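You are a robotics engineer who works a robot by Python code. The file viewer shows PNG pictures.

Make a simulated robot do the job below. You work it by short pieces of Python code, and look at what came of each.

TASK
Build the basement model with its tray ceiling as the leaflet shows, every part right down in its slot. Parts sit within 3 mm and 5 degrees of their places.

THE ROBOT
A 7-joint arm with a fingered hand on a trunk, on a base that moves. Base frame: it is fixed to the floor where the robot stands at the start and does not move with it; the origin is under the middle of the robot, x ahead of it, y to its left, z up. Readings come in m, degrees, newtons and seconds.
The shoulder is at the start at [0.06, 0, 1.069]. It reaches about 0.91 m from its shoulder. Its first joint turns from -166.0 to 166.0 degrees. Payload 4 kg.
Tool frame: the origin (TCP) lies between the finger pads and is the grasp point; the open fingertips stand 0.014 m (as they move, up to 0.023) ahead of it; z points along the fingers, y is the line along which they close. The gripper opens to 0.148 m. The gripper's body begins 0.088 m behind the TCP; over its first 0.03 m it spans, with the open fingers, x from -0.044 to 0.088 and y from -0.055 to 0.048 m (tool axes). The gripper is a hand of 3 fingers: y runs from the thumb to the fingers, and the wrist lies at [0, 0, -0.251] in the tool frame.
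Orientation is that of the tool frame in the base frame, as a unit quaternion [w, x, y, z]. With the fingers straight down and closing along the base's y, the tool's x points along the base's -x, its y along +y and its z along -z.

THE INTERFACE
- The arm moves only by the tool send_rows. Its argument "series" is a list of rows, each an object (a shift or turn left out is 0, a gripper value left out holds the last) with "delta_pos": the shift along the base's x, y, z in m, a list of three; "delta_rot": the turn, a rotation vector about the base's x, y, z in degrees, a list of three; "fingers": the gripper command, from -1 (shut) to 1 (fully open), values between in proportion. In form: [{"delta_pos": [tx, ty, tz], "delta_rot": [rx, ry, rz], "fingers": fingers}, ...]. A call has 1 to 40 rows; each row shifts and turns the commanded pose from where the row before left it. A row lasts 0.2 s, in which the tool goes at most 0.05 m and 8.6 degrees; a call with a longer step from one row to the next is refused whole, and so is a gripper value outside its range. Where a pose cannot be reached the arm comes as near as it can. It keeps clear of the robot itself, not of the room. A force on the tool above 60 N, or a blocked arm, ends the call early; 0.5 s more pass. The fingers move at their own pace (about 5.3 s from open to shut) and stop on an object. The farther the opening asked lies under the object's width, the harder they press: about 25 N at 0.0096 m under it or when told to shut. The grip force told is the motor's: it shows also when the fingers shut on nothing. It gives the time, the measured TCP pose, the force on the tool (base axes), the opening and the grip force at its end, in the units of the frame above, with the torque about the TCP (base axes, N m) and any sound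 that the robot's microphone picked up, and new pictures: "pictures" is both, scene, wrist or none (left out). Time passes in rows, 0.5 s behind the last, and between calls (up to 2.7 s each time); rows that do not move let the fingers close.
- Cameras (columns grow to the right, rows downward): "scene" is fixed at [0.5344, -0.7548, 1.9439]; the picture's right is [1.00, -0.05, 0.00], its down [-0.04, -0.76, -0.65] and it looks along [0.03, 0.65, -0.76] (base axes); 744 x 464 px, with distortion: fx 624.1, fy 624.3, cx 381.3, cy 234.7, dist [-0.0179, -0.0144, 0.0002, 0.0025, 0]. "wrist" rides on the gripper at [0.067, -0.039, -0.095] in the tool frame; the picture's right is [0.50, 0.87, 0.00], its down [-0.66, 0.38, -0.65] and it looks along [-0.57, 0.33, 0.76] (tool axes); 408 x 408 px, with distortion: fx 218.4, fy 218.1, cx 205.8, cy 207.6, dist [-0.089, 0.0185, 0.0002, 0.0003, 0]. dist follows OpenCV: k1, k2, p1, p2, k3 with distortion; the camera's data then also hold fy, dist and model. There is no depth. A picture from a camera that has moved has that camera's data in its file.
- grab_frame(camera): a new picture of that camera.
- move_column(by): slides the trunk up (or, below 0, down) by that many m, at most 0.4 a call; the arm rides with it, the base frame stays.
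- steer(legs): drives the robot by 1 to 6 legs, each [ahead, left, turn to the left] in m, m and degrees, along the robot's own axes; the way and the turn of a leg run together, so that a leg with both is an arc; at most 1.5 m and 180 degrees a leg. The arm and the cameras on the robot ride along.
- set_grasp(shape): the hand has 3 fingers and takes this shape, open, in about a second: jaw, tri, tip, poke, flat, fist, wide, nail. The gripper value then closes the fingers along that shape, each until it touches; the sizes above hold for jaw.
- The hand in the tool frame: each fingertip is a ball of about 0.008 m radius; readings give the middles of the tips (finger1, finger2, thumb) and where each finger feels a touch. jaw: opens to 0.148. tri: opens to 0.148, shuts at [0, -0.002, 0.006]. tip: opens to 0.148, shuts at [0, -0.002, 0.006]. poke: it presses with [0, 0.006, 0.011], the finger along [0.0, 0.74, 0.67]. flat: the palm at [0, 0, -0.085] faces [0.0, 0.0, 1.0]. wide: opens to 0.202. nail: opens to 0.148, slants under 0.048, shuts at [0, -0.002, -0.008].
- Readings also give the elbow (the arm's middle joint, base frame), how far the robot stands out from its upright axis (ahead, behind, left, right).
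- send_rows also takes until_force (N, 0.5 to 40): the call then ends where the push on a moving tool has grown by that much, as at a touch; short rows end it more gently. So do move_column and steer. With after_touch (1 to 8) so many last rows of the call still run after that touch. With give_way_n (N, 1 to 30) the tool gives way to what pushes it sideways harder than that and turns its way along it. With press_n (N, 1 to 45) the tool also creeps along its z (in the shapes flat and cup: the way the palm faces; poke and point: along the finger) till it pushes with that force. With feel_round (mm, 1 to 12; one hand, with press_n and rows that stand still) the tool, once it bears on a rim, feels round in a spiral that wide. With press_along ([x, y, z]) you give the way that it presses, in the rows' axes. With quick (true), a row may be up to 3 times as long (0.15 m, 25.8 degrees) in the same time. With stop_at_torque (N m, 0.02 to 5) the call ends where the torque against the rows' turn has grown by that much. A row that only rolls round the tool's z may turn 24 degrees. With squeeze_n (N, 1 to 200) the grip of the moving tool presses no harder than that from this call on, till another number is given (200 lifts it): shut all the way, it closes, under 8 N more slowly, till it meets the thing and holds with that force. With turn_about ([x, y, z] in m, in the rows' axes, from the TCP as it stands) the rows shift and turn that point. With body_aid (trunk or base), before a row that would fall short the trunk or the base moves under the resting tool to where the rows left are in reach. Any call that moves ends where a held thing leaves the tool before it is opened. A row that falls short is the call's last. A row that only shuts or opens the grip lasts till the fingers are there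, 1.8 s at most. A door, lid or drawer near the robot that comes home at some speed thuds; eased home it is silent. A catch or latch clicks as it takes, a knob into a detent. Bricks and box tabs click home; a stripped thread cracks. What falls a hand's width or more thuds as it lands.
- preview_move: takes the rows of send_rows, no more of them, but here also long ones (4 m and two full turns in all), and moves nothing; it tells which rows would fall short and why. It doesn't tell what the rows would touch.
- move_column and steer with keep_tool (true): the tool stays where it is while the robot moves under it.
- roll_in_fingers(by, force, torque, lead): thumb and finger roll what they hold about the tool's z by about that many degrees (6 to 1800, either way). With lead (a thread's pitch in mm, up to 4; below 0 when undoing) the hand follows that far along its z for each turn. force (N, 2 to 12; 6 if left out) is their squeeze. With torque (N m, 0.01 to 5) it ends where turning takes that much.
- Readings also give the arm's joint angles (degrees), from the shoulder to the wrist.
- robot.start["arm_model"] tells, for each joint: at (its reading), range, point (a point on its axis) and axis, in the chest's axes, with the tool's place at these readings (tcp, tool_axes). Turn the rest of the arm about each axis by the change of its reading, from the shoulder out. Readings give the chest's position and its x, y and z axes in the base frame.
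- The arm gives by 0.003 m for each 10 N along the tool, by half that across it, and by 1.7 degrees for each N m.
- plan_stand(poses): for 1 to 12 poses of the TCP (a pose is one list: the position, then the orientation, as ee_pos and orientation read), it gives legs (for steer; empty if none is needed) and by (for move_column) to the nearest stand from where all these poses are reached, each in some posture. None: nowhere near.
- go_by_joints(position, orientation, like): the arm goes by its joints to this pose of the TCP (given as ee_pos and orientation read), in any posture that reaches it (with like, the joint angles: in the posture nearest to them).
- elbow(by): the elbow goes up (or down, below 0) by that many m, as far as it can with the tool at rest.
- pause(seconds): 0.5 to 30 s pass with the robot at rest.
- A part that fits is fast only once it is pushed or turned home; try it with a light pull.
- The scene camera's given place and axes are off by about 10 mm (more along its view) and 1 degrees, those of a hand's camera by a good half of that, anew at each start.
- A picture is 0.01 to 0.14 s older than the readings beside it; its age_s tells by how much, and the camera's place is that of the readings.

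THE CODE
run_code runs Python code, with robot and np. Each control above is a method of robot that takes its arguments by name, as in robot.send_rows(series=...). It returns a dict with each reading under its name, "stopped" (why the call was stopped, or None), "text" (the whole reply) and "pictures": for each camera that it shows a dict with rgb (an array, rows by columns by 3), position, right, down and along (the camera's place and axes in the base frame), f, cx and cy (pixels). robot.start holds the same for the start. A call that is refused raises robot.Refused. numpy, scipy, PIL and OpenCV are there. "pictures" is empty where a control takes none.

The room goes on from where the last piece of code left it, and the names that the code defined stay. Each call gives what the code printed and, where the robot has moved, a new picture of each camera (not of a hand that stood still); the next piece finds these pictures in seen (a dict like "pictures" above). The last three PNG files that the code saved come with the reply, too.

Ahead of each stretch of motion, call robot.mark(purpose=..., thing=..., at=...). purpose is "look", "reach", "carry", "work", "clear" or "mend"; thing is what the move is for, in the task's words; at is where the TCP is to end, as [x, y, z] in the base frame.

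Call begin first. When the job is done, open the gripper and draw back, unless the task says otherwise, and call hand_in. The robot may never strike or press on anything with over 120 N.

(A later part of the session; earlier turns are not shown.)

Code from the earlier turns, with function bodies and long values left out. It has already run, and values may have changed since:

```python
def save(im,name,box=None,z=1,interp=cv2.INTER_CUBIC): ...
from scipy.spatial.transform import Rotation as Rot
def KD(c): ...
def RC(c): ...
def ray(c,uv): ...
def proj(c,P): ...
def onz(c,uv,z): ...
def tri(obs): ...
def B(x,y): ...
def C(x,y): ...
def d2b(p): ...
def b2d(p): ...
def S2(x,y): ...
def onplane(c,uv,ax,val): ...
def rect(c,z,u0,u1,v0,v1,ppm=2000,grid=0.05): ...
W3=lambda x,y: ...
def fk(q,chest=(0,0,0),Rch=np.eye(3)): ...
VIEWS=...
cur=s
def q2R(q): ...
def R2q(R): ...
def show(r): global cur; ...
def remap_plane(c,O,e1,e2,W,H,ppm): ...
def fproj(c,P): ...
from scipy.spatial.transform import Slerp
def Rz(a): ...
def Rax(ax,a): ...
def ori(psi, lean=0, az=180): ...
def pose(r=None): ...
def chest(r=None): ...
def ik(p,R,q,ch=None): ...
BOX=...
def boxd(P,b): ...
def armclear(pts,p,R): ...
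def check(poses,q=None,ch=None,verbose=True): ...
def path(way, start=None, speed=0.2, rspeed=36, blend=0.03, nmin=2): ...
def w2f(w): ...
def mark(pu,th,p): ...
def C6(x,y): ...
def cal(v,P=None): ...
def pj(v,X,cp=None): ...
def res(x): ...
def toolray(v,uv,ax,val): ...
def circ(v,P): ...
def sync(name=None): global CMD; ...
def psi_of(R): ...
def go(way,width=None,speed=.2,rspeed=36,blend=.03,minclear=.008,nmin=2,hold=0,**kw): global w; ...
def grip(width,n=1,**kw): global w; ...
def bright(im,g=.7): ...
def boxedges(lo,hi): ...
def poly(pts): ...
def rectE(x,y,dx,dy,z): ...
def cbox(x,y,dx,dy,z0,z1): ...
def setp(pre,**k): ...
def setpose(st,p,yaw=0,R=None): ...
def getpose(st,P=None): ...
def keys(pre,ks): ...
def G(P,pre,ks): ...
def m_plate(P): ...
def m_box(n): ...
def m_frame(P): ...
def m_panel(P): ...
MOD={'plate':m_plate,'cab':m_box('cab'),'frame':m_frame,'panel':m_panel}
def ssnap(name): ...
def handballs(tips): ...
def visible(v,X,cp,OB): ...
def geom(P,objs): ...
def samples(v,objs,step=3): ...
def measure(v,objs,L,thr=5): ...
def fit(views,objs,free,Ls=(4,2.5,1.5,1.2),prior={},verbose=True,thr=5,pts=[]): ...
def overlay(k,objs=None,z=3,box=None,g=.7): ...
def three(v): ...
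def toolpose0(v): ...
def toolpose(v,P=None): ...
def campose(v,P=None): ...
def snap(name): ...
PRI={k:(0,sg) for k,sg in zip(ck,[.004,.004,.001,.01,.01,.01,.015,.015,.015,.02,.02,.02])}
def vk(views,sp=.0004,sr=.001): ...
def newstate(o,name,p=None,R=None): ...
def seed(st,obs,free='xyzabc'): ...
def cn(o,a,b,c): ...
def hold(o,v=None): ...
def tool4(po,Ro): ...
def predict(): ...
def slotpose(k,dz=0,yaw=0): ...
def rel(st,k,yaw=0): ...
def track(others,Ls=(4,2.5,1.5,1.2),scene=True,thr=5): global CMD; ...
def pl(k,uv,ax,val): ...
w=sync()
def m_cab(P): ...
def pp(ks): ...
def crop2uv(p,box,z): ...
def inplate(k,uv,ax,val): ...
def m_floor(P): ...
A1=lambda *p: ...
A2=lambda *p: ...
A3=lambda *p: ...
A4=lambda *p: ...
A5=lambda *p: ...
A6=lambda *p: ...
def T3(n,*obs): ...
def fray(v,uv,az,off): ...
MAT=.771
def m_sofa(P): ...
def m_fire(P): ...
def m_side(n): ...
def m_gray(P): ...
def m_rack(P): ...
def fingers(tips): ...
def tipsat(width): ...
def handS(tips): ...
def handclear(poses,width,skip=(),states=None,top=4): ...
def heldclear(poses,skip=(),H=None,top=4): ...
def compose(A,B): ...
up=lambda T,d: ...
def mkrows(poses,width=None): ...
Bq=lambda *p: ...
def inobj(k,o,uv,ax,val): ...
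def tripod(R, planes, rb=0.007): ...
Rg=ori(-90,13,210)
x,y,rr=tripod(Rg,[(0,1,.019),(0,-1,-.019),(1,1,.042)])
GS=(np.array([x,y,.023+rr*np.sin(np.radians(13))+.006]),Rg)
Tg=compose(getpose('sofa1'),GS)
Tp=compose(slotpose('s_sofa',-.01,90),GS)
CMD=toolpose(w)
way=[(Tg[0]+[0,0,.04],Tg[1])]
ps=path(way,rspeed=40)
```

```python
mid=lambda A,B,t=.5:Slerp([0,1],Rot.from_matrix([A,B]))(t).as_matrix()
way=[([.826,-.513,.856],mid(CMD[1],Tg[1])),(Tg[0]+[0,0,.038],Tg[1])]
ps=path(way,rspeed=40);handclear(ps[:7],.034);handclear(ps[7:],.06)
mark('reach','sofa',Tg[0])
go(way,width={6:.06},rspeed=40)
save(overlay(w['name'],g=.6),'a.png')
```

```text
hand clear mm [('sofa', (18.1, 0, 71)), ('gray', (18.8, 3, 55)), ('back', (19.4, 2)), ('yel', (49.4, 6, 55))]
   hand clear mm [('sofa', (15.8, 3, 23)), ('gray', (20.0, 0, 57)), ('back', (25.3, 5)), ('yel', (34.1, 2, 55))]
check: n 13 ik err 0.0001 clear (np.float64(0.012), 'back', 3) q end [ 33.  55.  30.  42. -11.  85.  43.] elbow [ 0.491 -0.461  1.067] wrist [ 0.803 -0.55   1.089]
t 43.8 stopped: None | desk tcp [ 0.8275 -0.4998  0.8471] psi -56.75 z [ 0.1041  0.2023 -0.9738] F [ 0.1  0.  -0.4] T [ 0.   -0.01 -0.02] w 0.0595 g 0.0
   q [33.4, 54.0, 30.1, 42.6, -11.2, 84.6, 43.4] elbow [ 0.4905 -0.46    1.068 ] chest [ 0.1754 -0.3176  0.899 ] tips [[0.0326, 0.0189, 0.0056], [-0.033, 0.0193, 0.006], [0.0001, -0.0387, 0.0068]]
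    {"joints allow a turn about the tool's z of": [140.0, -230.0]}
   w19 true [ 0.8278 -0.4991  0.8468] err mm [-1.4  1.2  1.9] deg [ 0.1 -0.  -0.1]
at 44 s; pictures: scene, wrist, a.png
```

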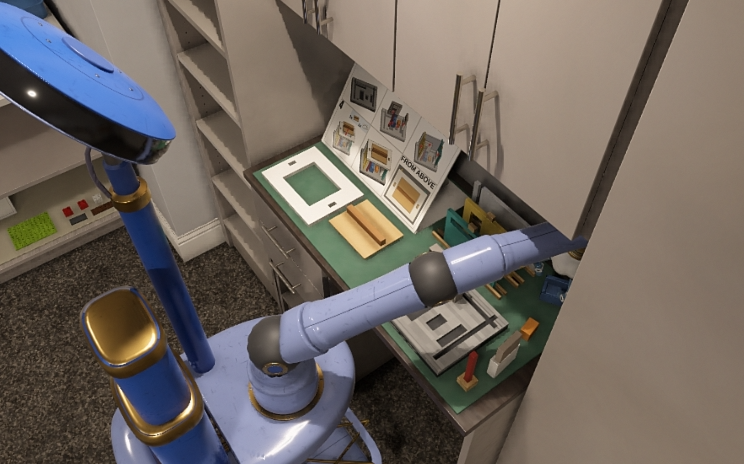

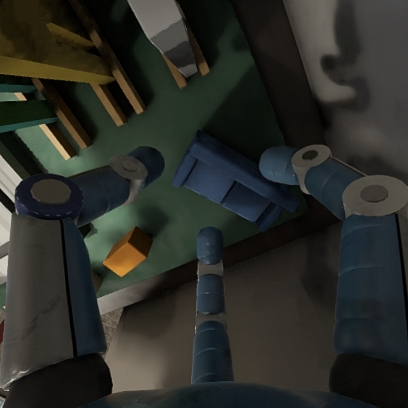

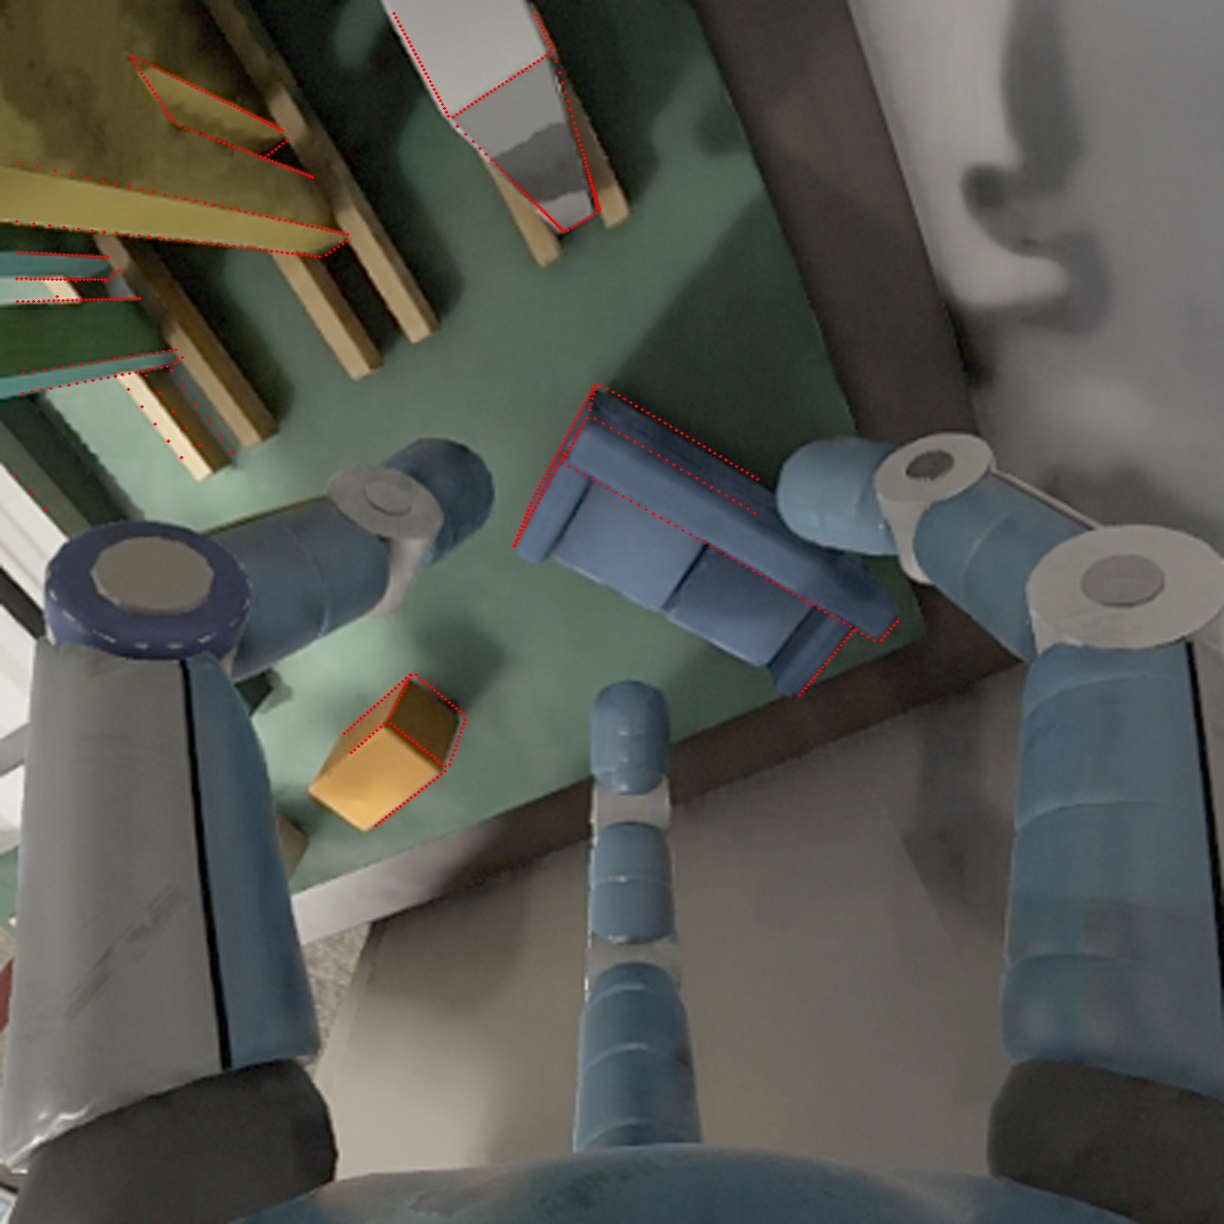

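```python
def m_sofa(P):
    dx,dy,h,t,hs,ha,ta,e,xc,zb=G(P,'sofa','dx dy h t hs ha ta e xc zb');x=dx/2;y=dy/2;m=.004
    bs=[([xc,-y+e,zb],[x,y-e,hs]),([x-t+e,-y+e,zb],[x-e,y-e,h-e]),([-x+e,-y+e,zb],[x-e,-y+ta,ha-e]),([-x+e,y-ta,zb],[x-e,y-e,ha-e]),cbox(0,0,dx,dy,zb,.02)]
    E=[]
    for sg in(-1,1):
        E+=[((-x+m,sg*y,zb),(x-m,sg*y,zb)),((x-t+.003,sg*(y-e),h-e),(x-.003,sg*(y-e),h-e)),((-x+m,sg*(y-e),ha-e),(x-t-.002,sg*(y-e),ha-e))]
        E+=[((xc,sg*.003,hs),(xc,sg*.031,hs))]
    E+=[((a,-y+m,b),(a,y-m,b)) for a,b in((-x,zb),(x,zb),(x-t+e,h-e))]
    return E,bs
MOD['sofa']=m_sofa;setp('sofa',e=.0005,xc=-.0185,zb=.001,hs=.032)
vs=['w18','w19']
fit(['w1','w2','w13','w16','s0','sw18']+vs,['sofa','tab','plate','gray','yel','teal'],keys('sofa0','xyc')+keys('sofa1','xyc')+keys('tab0','xyzc')+keys('tab','dx dy h')+keys('sofa','h t ha hs xc e')+keys('teal0','xybc')+keys('yel0','xybc')+keys('gray0','xybc')+['gray.h']+vk(vs),Ls=(2.5,1.5,1.2),prior=PRI,thr=3)
Tg=compose(getpose('sofa1'),GS);CMD=toolpose(w)
go([Tg],speed=.07)
newstate('sofa','sofa2')
grip(.034,n=3)
fit([w['name']],['sofa','tab','gray','yel'],keys('sofa2','xyzabc')+vk([w['name']]),Ls=(5,3,2,1.2),prior=PRI,thr=3)
save(overlay(w['name'],g=.6),'a.png')
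```

```text
sofa0.x=813.58(0.52) sofa0.y=-496.15(0.59) sofa0.c=34.41(0.67) sofa1.x=839.73(0.18) sofa1.y=-515.63(0.18) sofa1.c=32.58(0.15) tab0.x=718.35(0.21) tab0.y=-538.34(0.17) tab0.z=771.43(0.41) tab0.c=14.03(0.51) tab.dx=39.06(0.38) tab.dy=23.42(0.24) tab.h=27.77(0.43) sofa.h=49.04(0.49) sofa.t=10.21(0.22) sofa.ha=38.52(0.57) sofa.hs=30.30(0.49) sofa.xc=-18.95(0.21) sofa.e=0.19(0.17) teal0.x=736.60(0.17) teal0.y=-321.39(0.08) teal0.b=0.14(0.10) teal0.c=-89.63(0.07) yel0.x=792.03(0.24) yel0.y=-320.86(0.14) yel0.b=-0.22(0.13) yel0.c=-89.94(0.15) gray0.x=846.82(0.32) gray0.y=-318.12(0.14) gray0.b=-0.02(0.11) gray0.c=0.41(0.13) gray.h=119.16(0.24) w18.x=0.25(0.17) w18.y=-0.15(0.16) w18.z=0.23(0.20) w18.a=-0.01(0.05) w18.b=0.06(0.05) w18.c=0.00(0.04) w19.x=0.68(0.16) w19.y=-0.01(0.11) w19.z=-0.24(0.23) w19.a=-0.05(0.05) w19.b=-0.04(0.05) w19.c=0.02(0.04)
  res: w1/sofa:20,0.23 w1/tab:12,0.14 w1/plate:355,0.08 w1/gray:24,0.17 w1/yel:35,0.22 w1/teal:72,0.15 w2/sofa:22,0.16 w2/tab:18,0.27 w2/plate:426,0.08 w2/gray:9,0.05 w2/yel:12,0.12 w2/teal:80,0.14 w13/sofa:16,0.09 w13/tab:9,0.15 w13/plate:332,0.10 w13/yel:1,0.55 w13/teal:105,0.12 w16/sofa:16,0.27 w16/tab:12,0.16 w16/plate:367,0.12 w16/teal:107,0.17 s0/sofa:24,0.18 s0/tab:13,0.13 s0/plate:315,0.06 s0/gray:90,0.13 s0/yel:87,0.18 s0/teal:104,0.09 sw18/sofa:11,0.12 sw18/tab:12,0.25 sw18/plate:229,0.08 sw18/gray:3,0.05 sw18/yel:27,0.16 sw18/teal:43,0.09 w18/sofa:100,0.11 w18/tab:34,0.09 w18/plate:129,0.10 w18/gray:14,0.24 w18/yel:3,0.51 w18/teal:58,0.17 w19/sofa:94,0.15 w19/tab:42,0.15 w19/plate:2,0.38 w19/gray:71,0.21 w19/yel:132,0.23 w19/teal:76,0.25
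check: n 5 ik err 0.0000 clear (np.float64(0.026), 'wallR', 4) q end [ 35.  55.  30.  48. -12.  78.  43.] elbow [ 0.489 -0.468  1.066] wrist [ 0.803 -0.551  1.051]
t 45.2 stopped: None | desk tcp [ 0.8279 -0.5034  0.8065] psi -56.77 z [ 0.1021  0.2004 -0.9744] F [ 0.2  0.7 -0.2] T [0.   0.02 0.03] w 0.0595 g 0.0
   q [34.4, 54.9, 29.4, 48.0, -11.1, 78.5, 42.9] elbow [ 0.4887 -0.4689  1.0649] chest [ 0.1755 -0.3176  0.899 ] tips [[0.0326, 0.0189, 0.0056], [-0.033, 0.0193, 0.006], [0.0001, -0.0387, 0.0068]]
    {"joints allow a turn about the tool's z of": [140.0, -230.0]}
   w20 true [ 0.8285 -0.5023  0.8074] err mm [-0.4 -1.   0.5] deg [ 0.02  0.04 -0.09]
t 47.1 stopped: None | desk tcp [ 0.8279 -0.5033  0.8061] psi -56.77 z [ 0.1021  0.2004 -0.9744] F [-0.1 -0.7  0.4] T [-0.02 -0.01 -0.01] w 0.0413 g 17.4
   q [34.5, 54.9, 29.4, 48.1, -11.1, 78.4, 42.9] elbow [ 0.4887 -0.4689  1.0649] chest [ 0.1755 -0.3175  0.899 ] tips [[0.0254, 0.0106, 0.0039], [-0.0228, 0.0091, 0.0036], [0.0002, -0.0175, 0.0008]]
    {'mean force': [-0.28, 0.35, 0.1], 'touch': [[0.0206, 0.0098, 0.0044], [-0.0177, 0.0091, 0.0044], [0.0001, -0.0102, 0.0008]], "joints allow a turn about the tool's z of": [140.0, -230.0]}
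   w21 true [ 0.8285 -0.5024  0.8069]
sofa2.x=839.48(0.26) sofa2.y=-509.04(0.54) sofa2.z=779.36(0.67) sofa2.a=4.19(0.61) sofa2.b=3.33(0.41) sofa2.c=30.11(0.32) w21.x=1.01(0.08) w21.y=0.49(0.10) w21.z=0.04(0.35) w21.a=0.04(0.06) w21.b=-0.07(0.06) w21.c=-0.10(0.05)
  res: w21/sofa:75,0.16 w21/gray:72,0.32 w21/yel:84,0.18
at 47 s; pictures: scene, wrist, a.png
```

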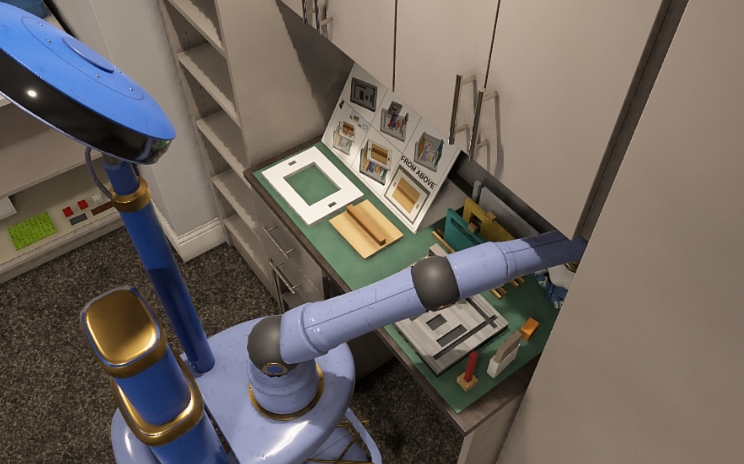

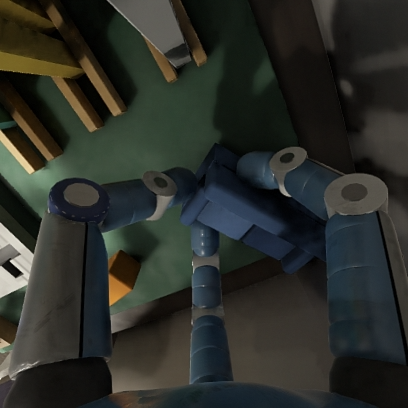

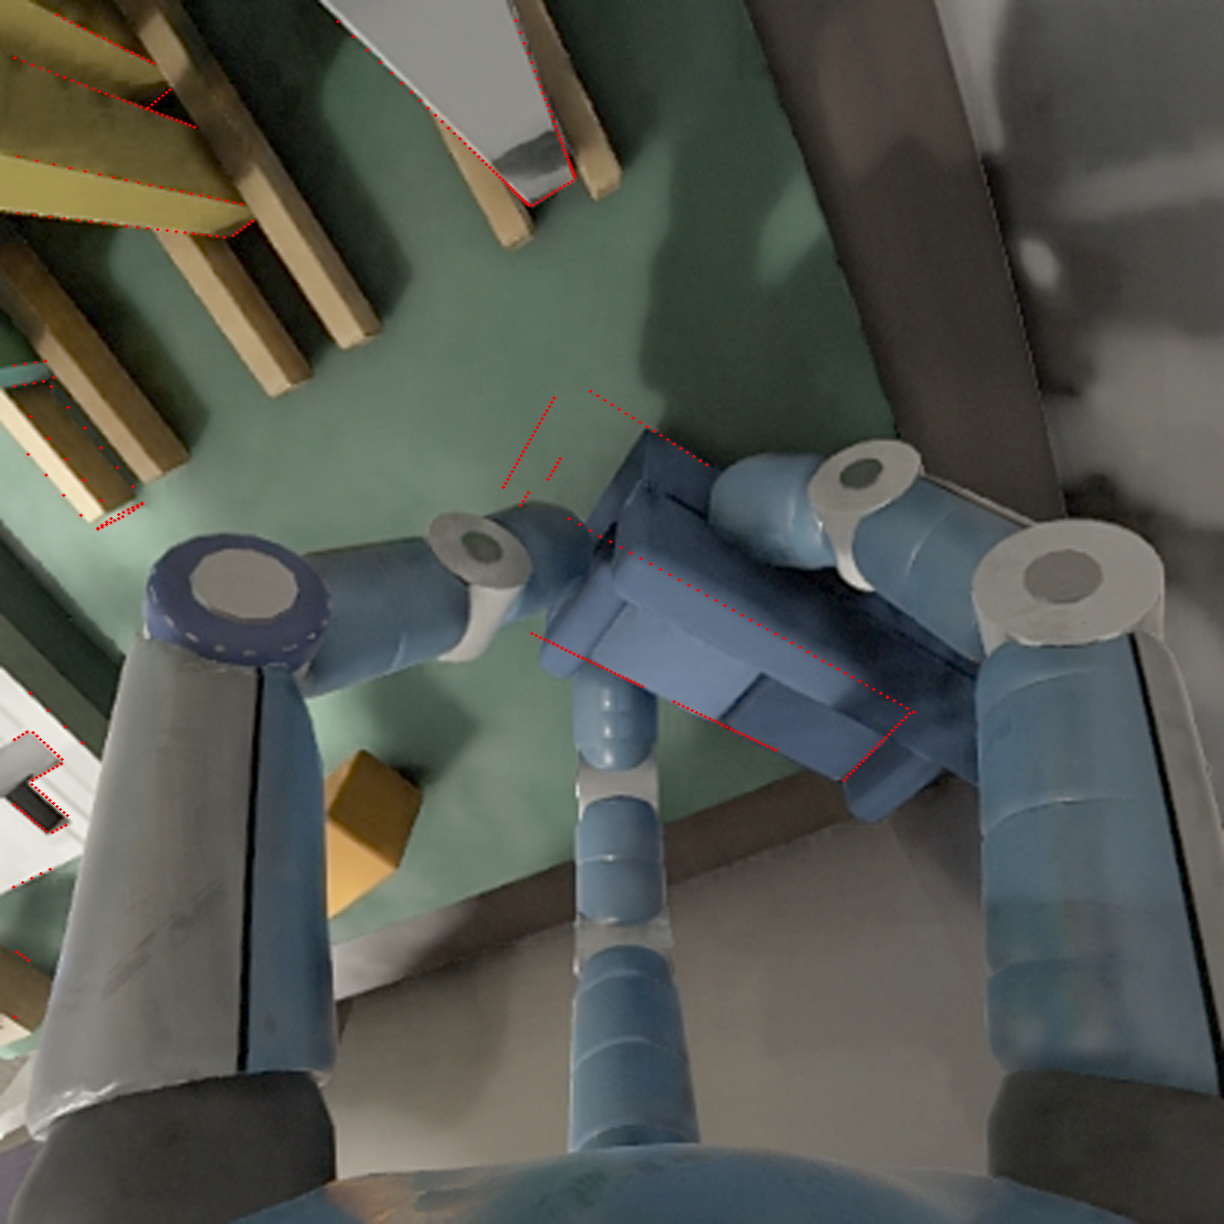

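```python
n=w['name']
seed('sofa2',[(n,[-.019,0,.0303],W3(722,722)),(n,[-.019,-.034,.0303],W3(845,782)),(n,[-.019,.034,.0303],W3(591,660)),(n,[.0187,.0417,.001],W3(649,428)),(n,[.0095,.0405,.048],W3(612,585))])
fit([n],['sofa'],keys('sofa2','xyzabc'),Ls=(4,3,2,1.2),prior=PRI,thr=2)
save(overlay(n,['sofa'],7,(165,125,345,290),.5),'a.png');save(bright(w['rgb'],.5),'b.png',(165,125,345,290),7)
```

```text
seed {'sofa2.x': 0.8521, 'sofa2.y': -0.5263, 'sofa2.z': 0.7747, 'sofa2.a': 0.0847, 'sofa2.b': -0.1404, 'sofa2.c': 0.5929} res [ 0.6  0.2  0.8 -0.4 -2.6 -1.4  0.4  1.1  0.7  0.4]
sofa2.x=850.35(0.32) sofa2.y=-525.03(0.30) sofa2.z=774.71(0.91) sofa2.a=6.32(0.28) sofa2.b=-7.24(0.27) sofa2.c=32.24(0.33)
  res: w21/sofa:68,0.11
at 47 s; pictures: a.png, b.png
```

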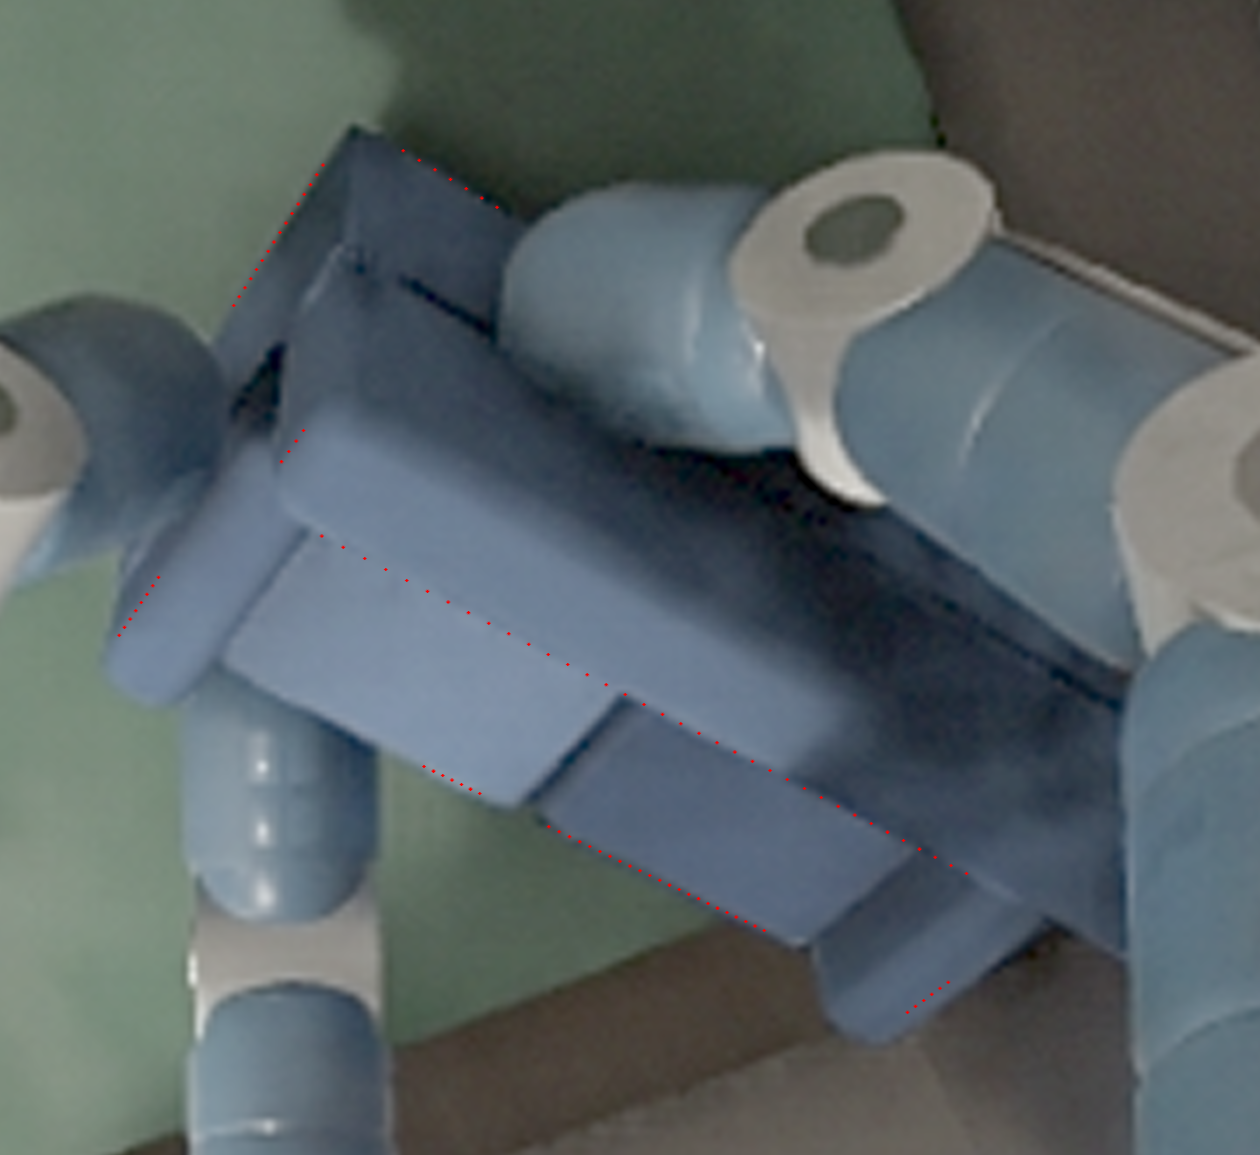

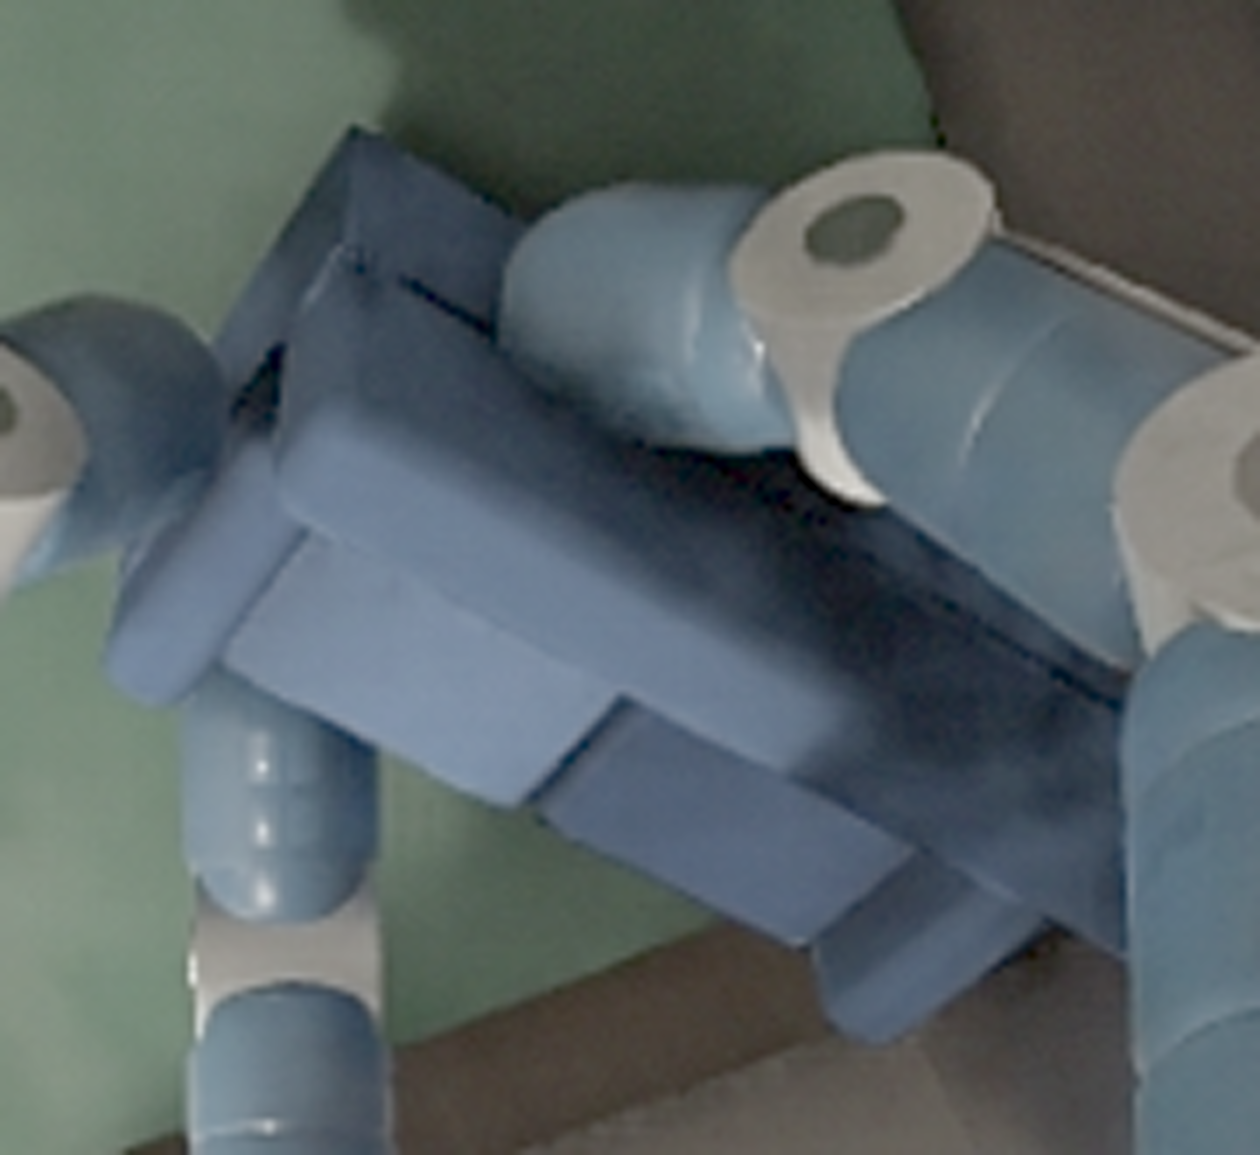

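```python
hold('sofa');CMD=toolpose(w)
T=tool4(*slotpose('s_sofa',.007,90));Tf=tool4(*slotpose('s_sofa',-.01,90));print(T[0],Tf[0],[Tf[0]+Tf[1]@t for t in cur['fingertips']])
way=[(CMD[0]+[-.003,-.002,.03],CMD[1]),tool4([.77,-.505,.835],Rz(62)),tool4([.655,-.475,.835],Rz(90)),tool4([.565,-.44,.83],Rz(90)),up(T,.012),T]
ps=path(way,speed=.16,blend=.015);check(ps);handclear(ps,.038,['sofa']);heldclear(ps)
```

```text
in hand [-0.8109 34.2019 28.9993] [179.96  -1.82   5.08]
[ 0.5321 -0.3597  0.8337] [ 0.5321 -0.3597  0.8167] [array([ 0.5421, -0.3341,  0.8127]), array([ 0.541 , -0.3823,  0.8116]), array([ 0.5146, -0.3597,  0.8174])]
check: n 17 ik err 0.0000 clear (np.float64(0.024), 'wallR', 0) q end [ 60.  -0.  51. 125.   1.  61. -10.] elbow [ 0.271 -0.321  1.236] wrist [ 0.554 -0.367  1.083]
   hand clear mm [('cab', (17.2, 10, 10)), ('plate', (23.0, 16, 47)), ('mat', (26.2, 0)), ('gray', (30.1, 0, 73))]
   held clear mm [('plate', (8.0, 16)), ('cab', (20.7, 14)), ('tab', (36.4, 4)), ('back', (36.7, 0))]
at 47 s; pictures: none, as the robot has not moved
```

```python
mark('carry','sofa',Tf[0])
go(way,speed=.16,blend=.015)
st=track(['plate'],thr=3);rel(st,'s_sofa',90)
save(overlay(w['name']),'a.png');save(overlay('s'+w['name'],None,8,(365,250,515,380)),'b.png');save(overlay(w['name'],None,7,(165,115,345,290),.6),'c.png')
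```

```text
check: n 17 ik err 0.0000 clear (np.float64(0.024), 'wallR', 0) q end [ 60.  -0.  51. 125.   1.  61. -10.] elbow [ 0.271 -0.321  1.236] wrist [ 0.554 -0.367  1.083]
t 51.0 stopped: None | desk tcp [ 0.5325 -0.3576  0.8348] psi 0.91 z [-0.0879  0.0268 -0.9958] F [ 0.6  0.3 -0.7] T [0.02 0.03 0.  ] w 0.0413 g 18.8
   q [59.2, -0.4, 50.2, 124.5, 1.4, 61.0, -10.3] elbow [ 0.2712 -0.3205  1.2333] chest [ 0.175  -0.3173  0.8982] tips [[0.0252, 0.0085, 0.0041], [-0.0236, 0.0078, 0.003], [-0.0001, -0.0167, 0.0012]]
    {'touch': [[0.0186, 0.0085, 0.0039], [-0.0189, 0.0079, 0.0042], [-0.0001, -0.0107, 0.0004]], "joints allow a turn about the tool's z of": [180.0, -160.0]}
   w22 true [ 0.5325 -0.3568  0.8343] err mm [0.4 2.9 0.7] deg [-0.12 -0.04  0.34]
sofa_w22.x=562.96(0.23) sofa_w22.y=-356.85(0.28) sofa_w22.z=801.47(0.37) sofa_w22.a=0.14(0.27) sofa_w22.b=0.25(0.53) sofa_w22.c=91.25(0.36) w22.x=0.23(0.07) w22.y=-0.56(0.06) w22.z=-0.50(0.10) w22.a=0.05(0.04) w22.b=-0.01(0.04) w22.c=0.05(0.03)
  res: w22/sofa:60,0.14 w22/plate:310,0.08 sw22/sofa:5,0.08 sw22/plate:194,0.08
   in hand [-0.9382 32.9792 29.5734] [-179.61   -1.6     4.77]
   sofa_w22 vs slot: mm [-0.6   2.39  6.72] deg [0.14 0.25 0.82]
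at 51 s; pictures: scene, wrist, a.png, b.png, c.png
```

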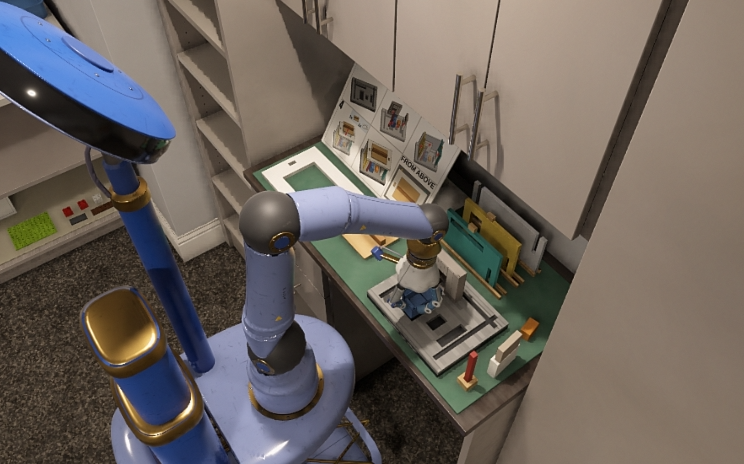

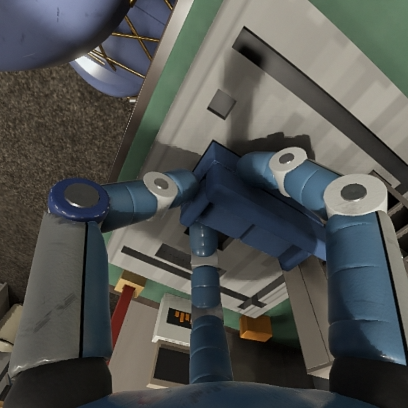

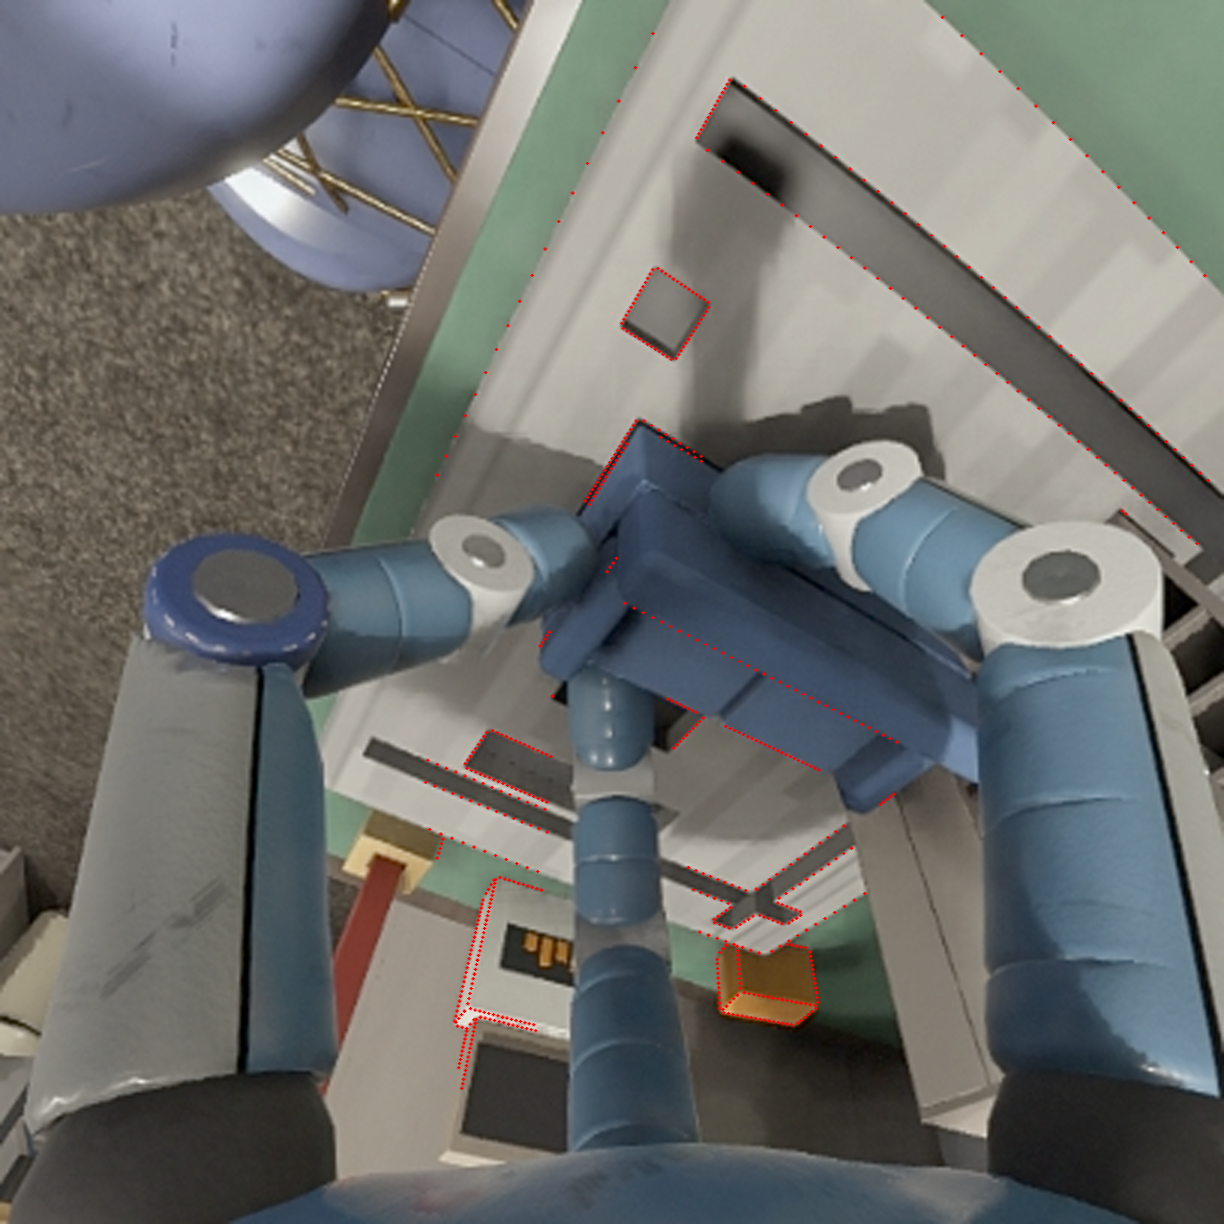

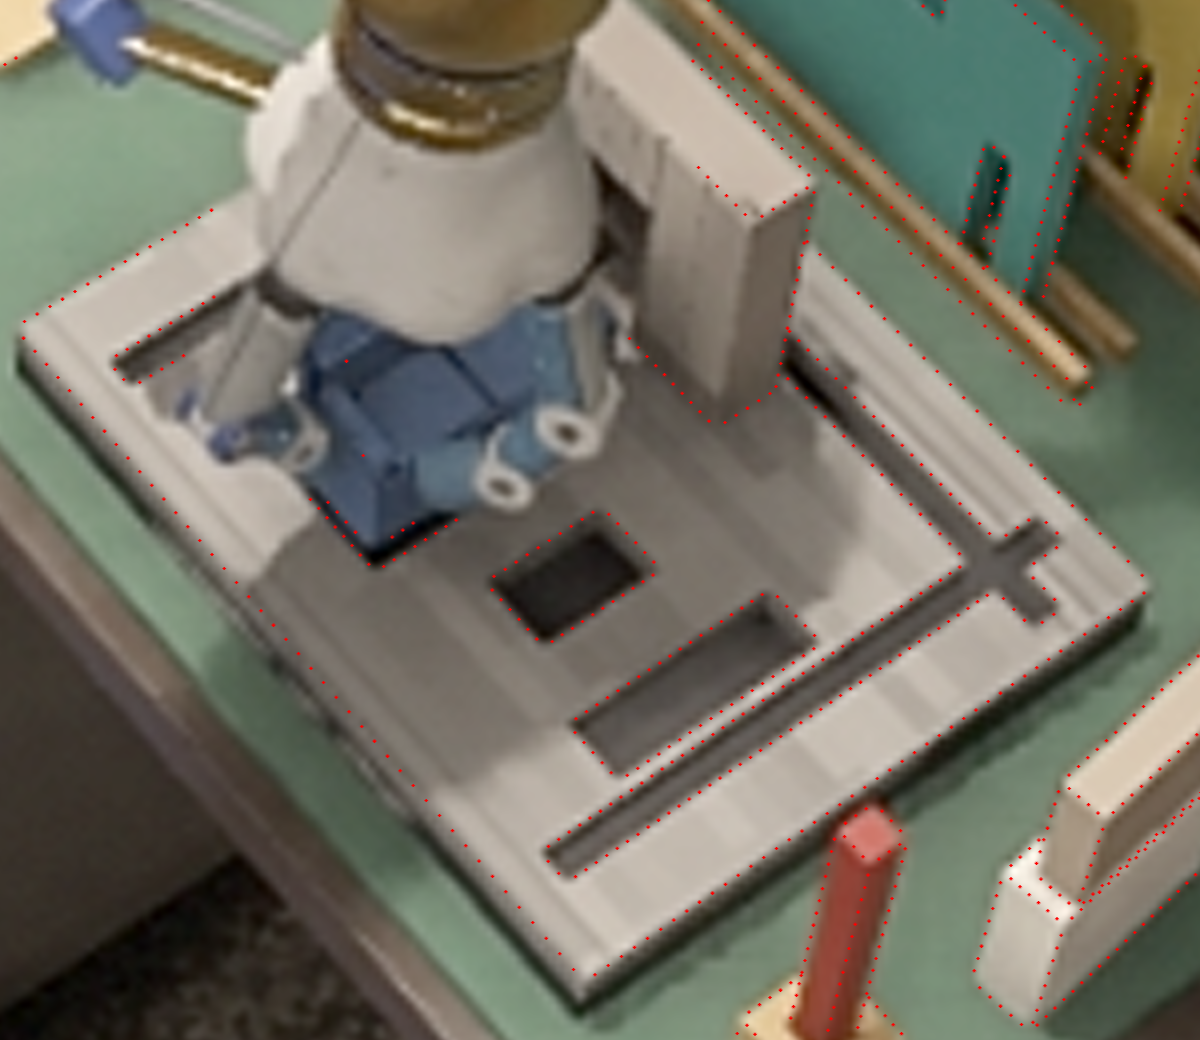

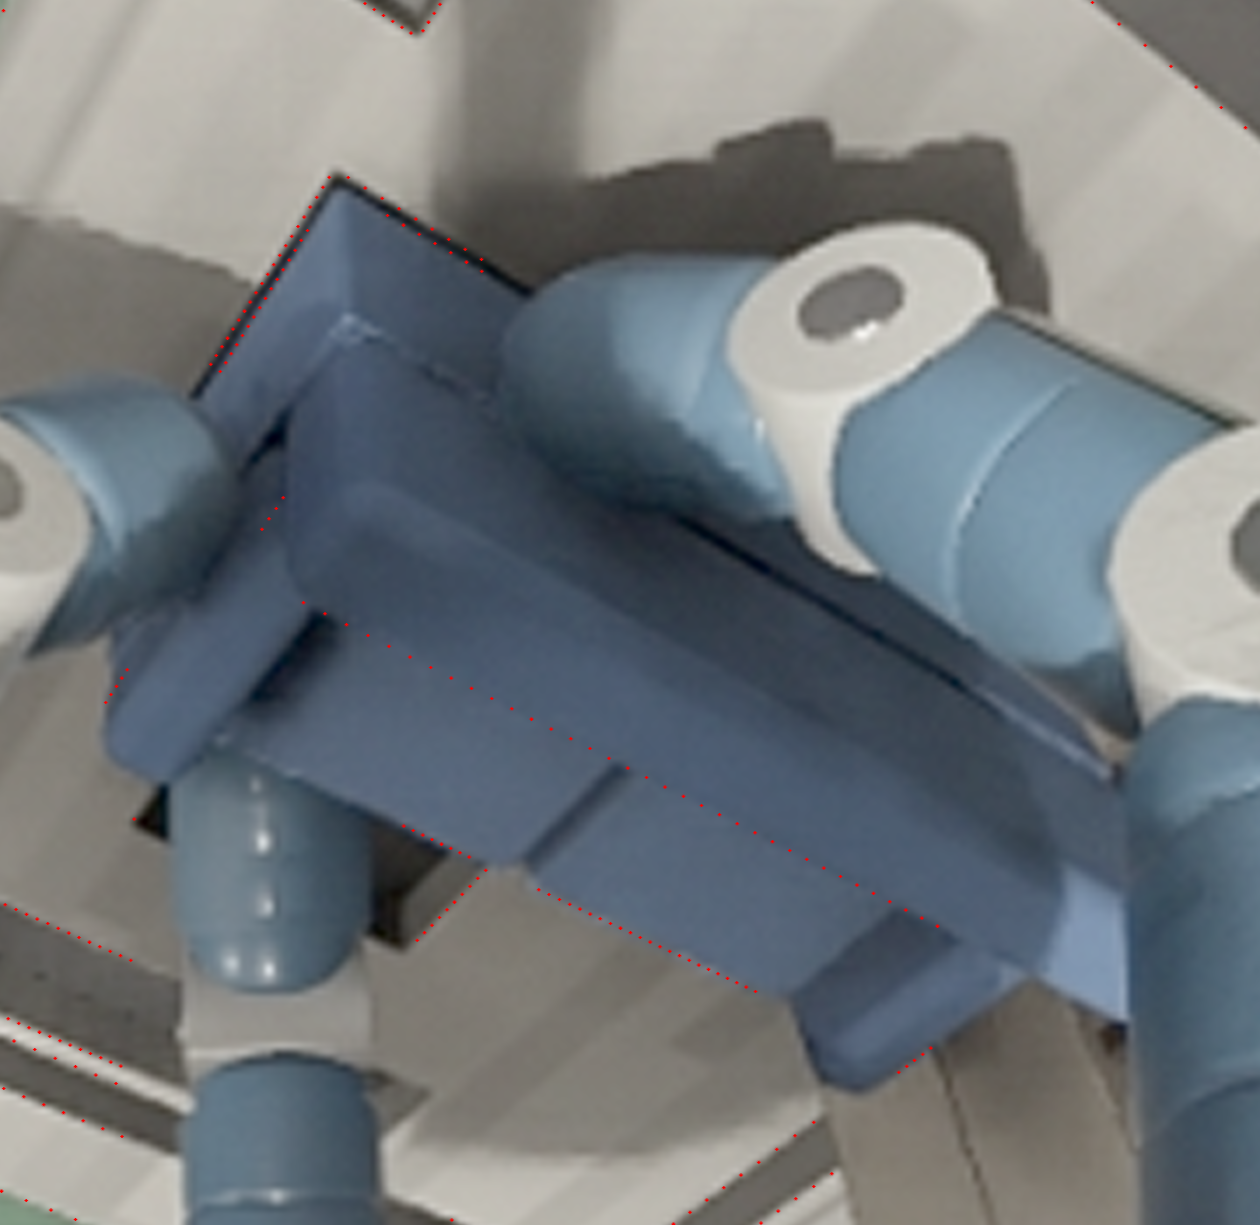

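```python
def visible(v,X,cp,OB):
    o=cp[0];ok=np.ones(len(X),bool);D=X-o;L=np.linalg.norm(D,axis=1);U=D/L[:,None]
    for p,R,bs in OB:
        oo=(o-p)@R;dd=U@R;dd=np.where(abs(dd)<1e-9,1e-9,dd)
        for lo,hi in bs:
            t0=(np.array(lo)+5e-5-oo)/dd;t1=(np.array(hi)-5e-5-oo)/dd
            a=np.minimum(t0,t1).max(1);b=np.maximum(t0,t1).min(1);ok&=~((a<b)&(a<L-1e-5)&(b>0))
    S=None
    if not v.get('scene'):
        p,R=toolpose(v);S=handballs(v['tips']);S=np.c_[p+S[:,:3]@R.T,S[:,3]+.0022]
    elif 'arm' in v:
        pts,(p,R),tips=v['arm'];S=handS(tips);S=list(np.c_[p+S[:,:3]@R.T,S[:,3]+.004])
        ch=[pts[0],pts[1],pts[3],pts[4],pts[5],p+R@[0,0,-.125]]
        for a,b,rr in zip(ch,ch[1:],[.08,.06,.058,.045,.043]): S+=[np.r_[a+(b-a)*t,rr] for t in np.linspace(0,1,12)]
        S=np.array(S)
    if S is not None:
        t=np.clip((S[:,:3]-o)@U.T,0,L);d=np.linalg.norm(o+t[...,None]*U-S[:,None,:3],axis=2);ok&=(d>S[:,3:]).all(0)
    uv=pj(v,X,cp);H,W=v['rgb'].shape[:2]
    ok&=(uv[:,0]>4)&(uv[:,0]<W-5)&(uv[:,1]>4)&(uv[:,1]<(H-5 if v.get('scene') else 378))&((U@cp[1])[:,2]>.5)
    return ok
_ms=m_sofa
def m_sofa2(P):
    E,bs=_ms(P);return E+[((a*.019,b*.042,.002),(a*.019,b*.042,.018)) for a in(-1,1) for b in(-1,1)],bs
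MOD['sofa']=m_sofa2
n=w['name'];fit([n,'s'+n],['sofa','plate'],keys(st,'xyzabc')+vk([n]),Ls=(1.5,1.2),prior=PRI,thr=2.5);rel(st,'s_sofa',90);hold('sofa');CMD=toolpose(w)
go([tool4(*slotpose('s_sofa',.0015,90))],speed=.02,rspeed=5)
st=track(['plate'],Ls=(2,1.5,1.2),thr=2.5);rel(st,'s_sofa',90)
save(overlay('s'+w['name'],None,12,(385,270,465,340)),'b.png');save(overlay(w['name'],None,7,(165,115,345,290),.6),'c.png');save(bright(w['rgb']),'a.png',(180,125,260,185),14)
```

```text
sofa_w22.x=562.93(0.22) sofa_w22.y=-356.84(0.24) sofa_w22.z=801.48(0.31) sofa_w22.a=0.14(0.26) sofa_w22.b=0.15(0.49) sofa_w22.c=91.33(0.36) w22.x=0.23(0.06) w22.y=-0.56(0.05) w22.z=-0.50(0.10) w22.a=0.05(0.04) w22.b=-0.01(0.04) w22.c=0.04(0.03)
  res: w22/sofa:69,0.11 w22/plate:338,0.08 sw22/sofa:10,0.16 sw22/plate:199,0.07
   sofa_w22 vs slot: mm [-0.64  2.39  6.73] deg [0.14 0.15 0.9 ]
   in hand [-0.925  32.9462 29.5674] [-179.52   -1.6     4.88]
check: n 3 ik err 0.0000 clear (np.float64(0.108), 'cupboard', 0) q end [ 59.   0.  50. 125.   1.  60.  -9.] elbow [ 0.272 -0.324  1.235] wrist [ 0.554 -0.366  1.078]
t 51.9 stopped: None | desk tcp [ 0.5328 -0.3605  0.8275] psi -0.22 z [-0.0786  0.0279 -0.9965] F [0.8 0.7 1.1] T [0.   0.   0.03] w 0.041 g 18.9
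   q [59.2, 0.2, 50.0, 125.4, 0.8, 59.4, -9.1] elbow [ 0.2707 -0.3228  1.234 ] chest [ 0.1749 -0.3173  0.8982] tips [[0.0252, 0.0087, 0.0038], [-0.0234, 0.0092, 0.0046], [-0.0001, -0.0167, 0.0012]]
    {'touch': [[0.0198, 0.0092, 0.0034], [-0.0178, 0.009, 0.003], [0.0, -0.0098, -0.0003]], "joints allow a turn about the tool's z of": [180.0, -160.0]}
   w23 true [ 0.5326 -0.36    0.8273] err mm [-0.6 -0.8 -1.3] deg [-0.02 -0.22 -0.27]
sofa_w23.x=562.68(0.27) sofa_w23.y=-359.26(0.25) sofa_w23.z=796.20(0.33) sofa_w23.a=-0.03(0.24) sofa_w23.b=-1.02(0.39) sofa_w23.c=91.44(0.31) w23.x=-0.30(0.06) w23.y=-0.30(0.05) w23.z=-0.26(0.09) w23.a=0.01(0.04) w23.b=0.03(0.04) w23.c=0.02(0.03)
  res: w23/sofa:74,0.19 w23/plate:321,0.08 sw23/sofa:7,0.38 sw23/plate:199,0.07
   in hand [ 0.3543 32.7795 28.2316] [-178.24   -1.62    5.7 ]
   sofa_w23 vs slot: mm [-0.88 -0.03  1.45] deg [-0.04 -1.02  1.01]
at 52 s; pictures: scene, wrist, b.png, c.png, a.png
```

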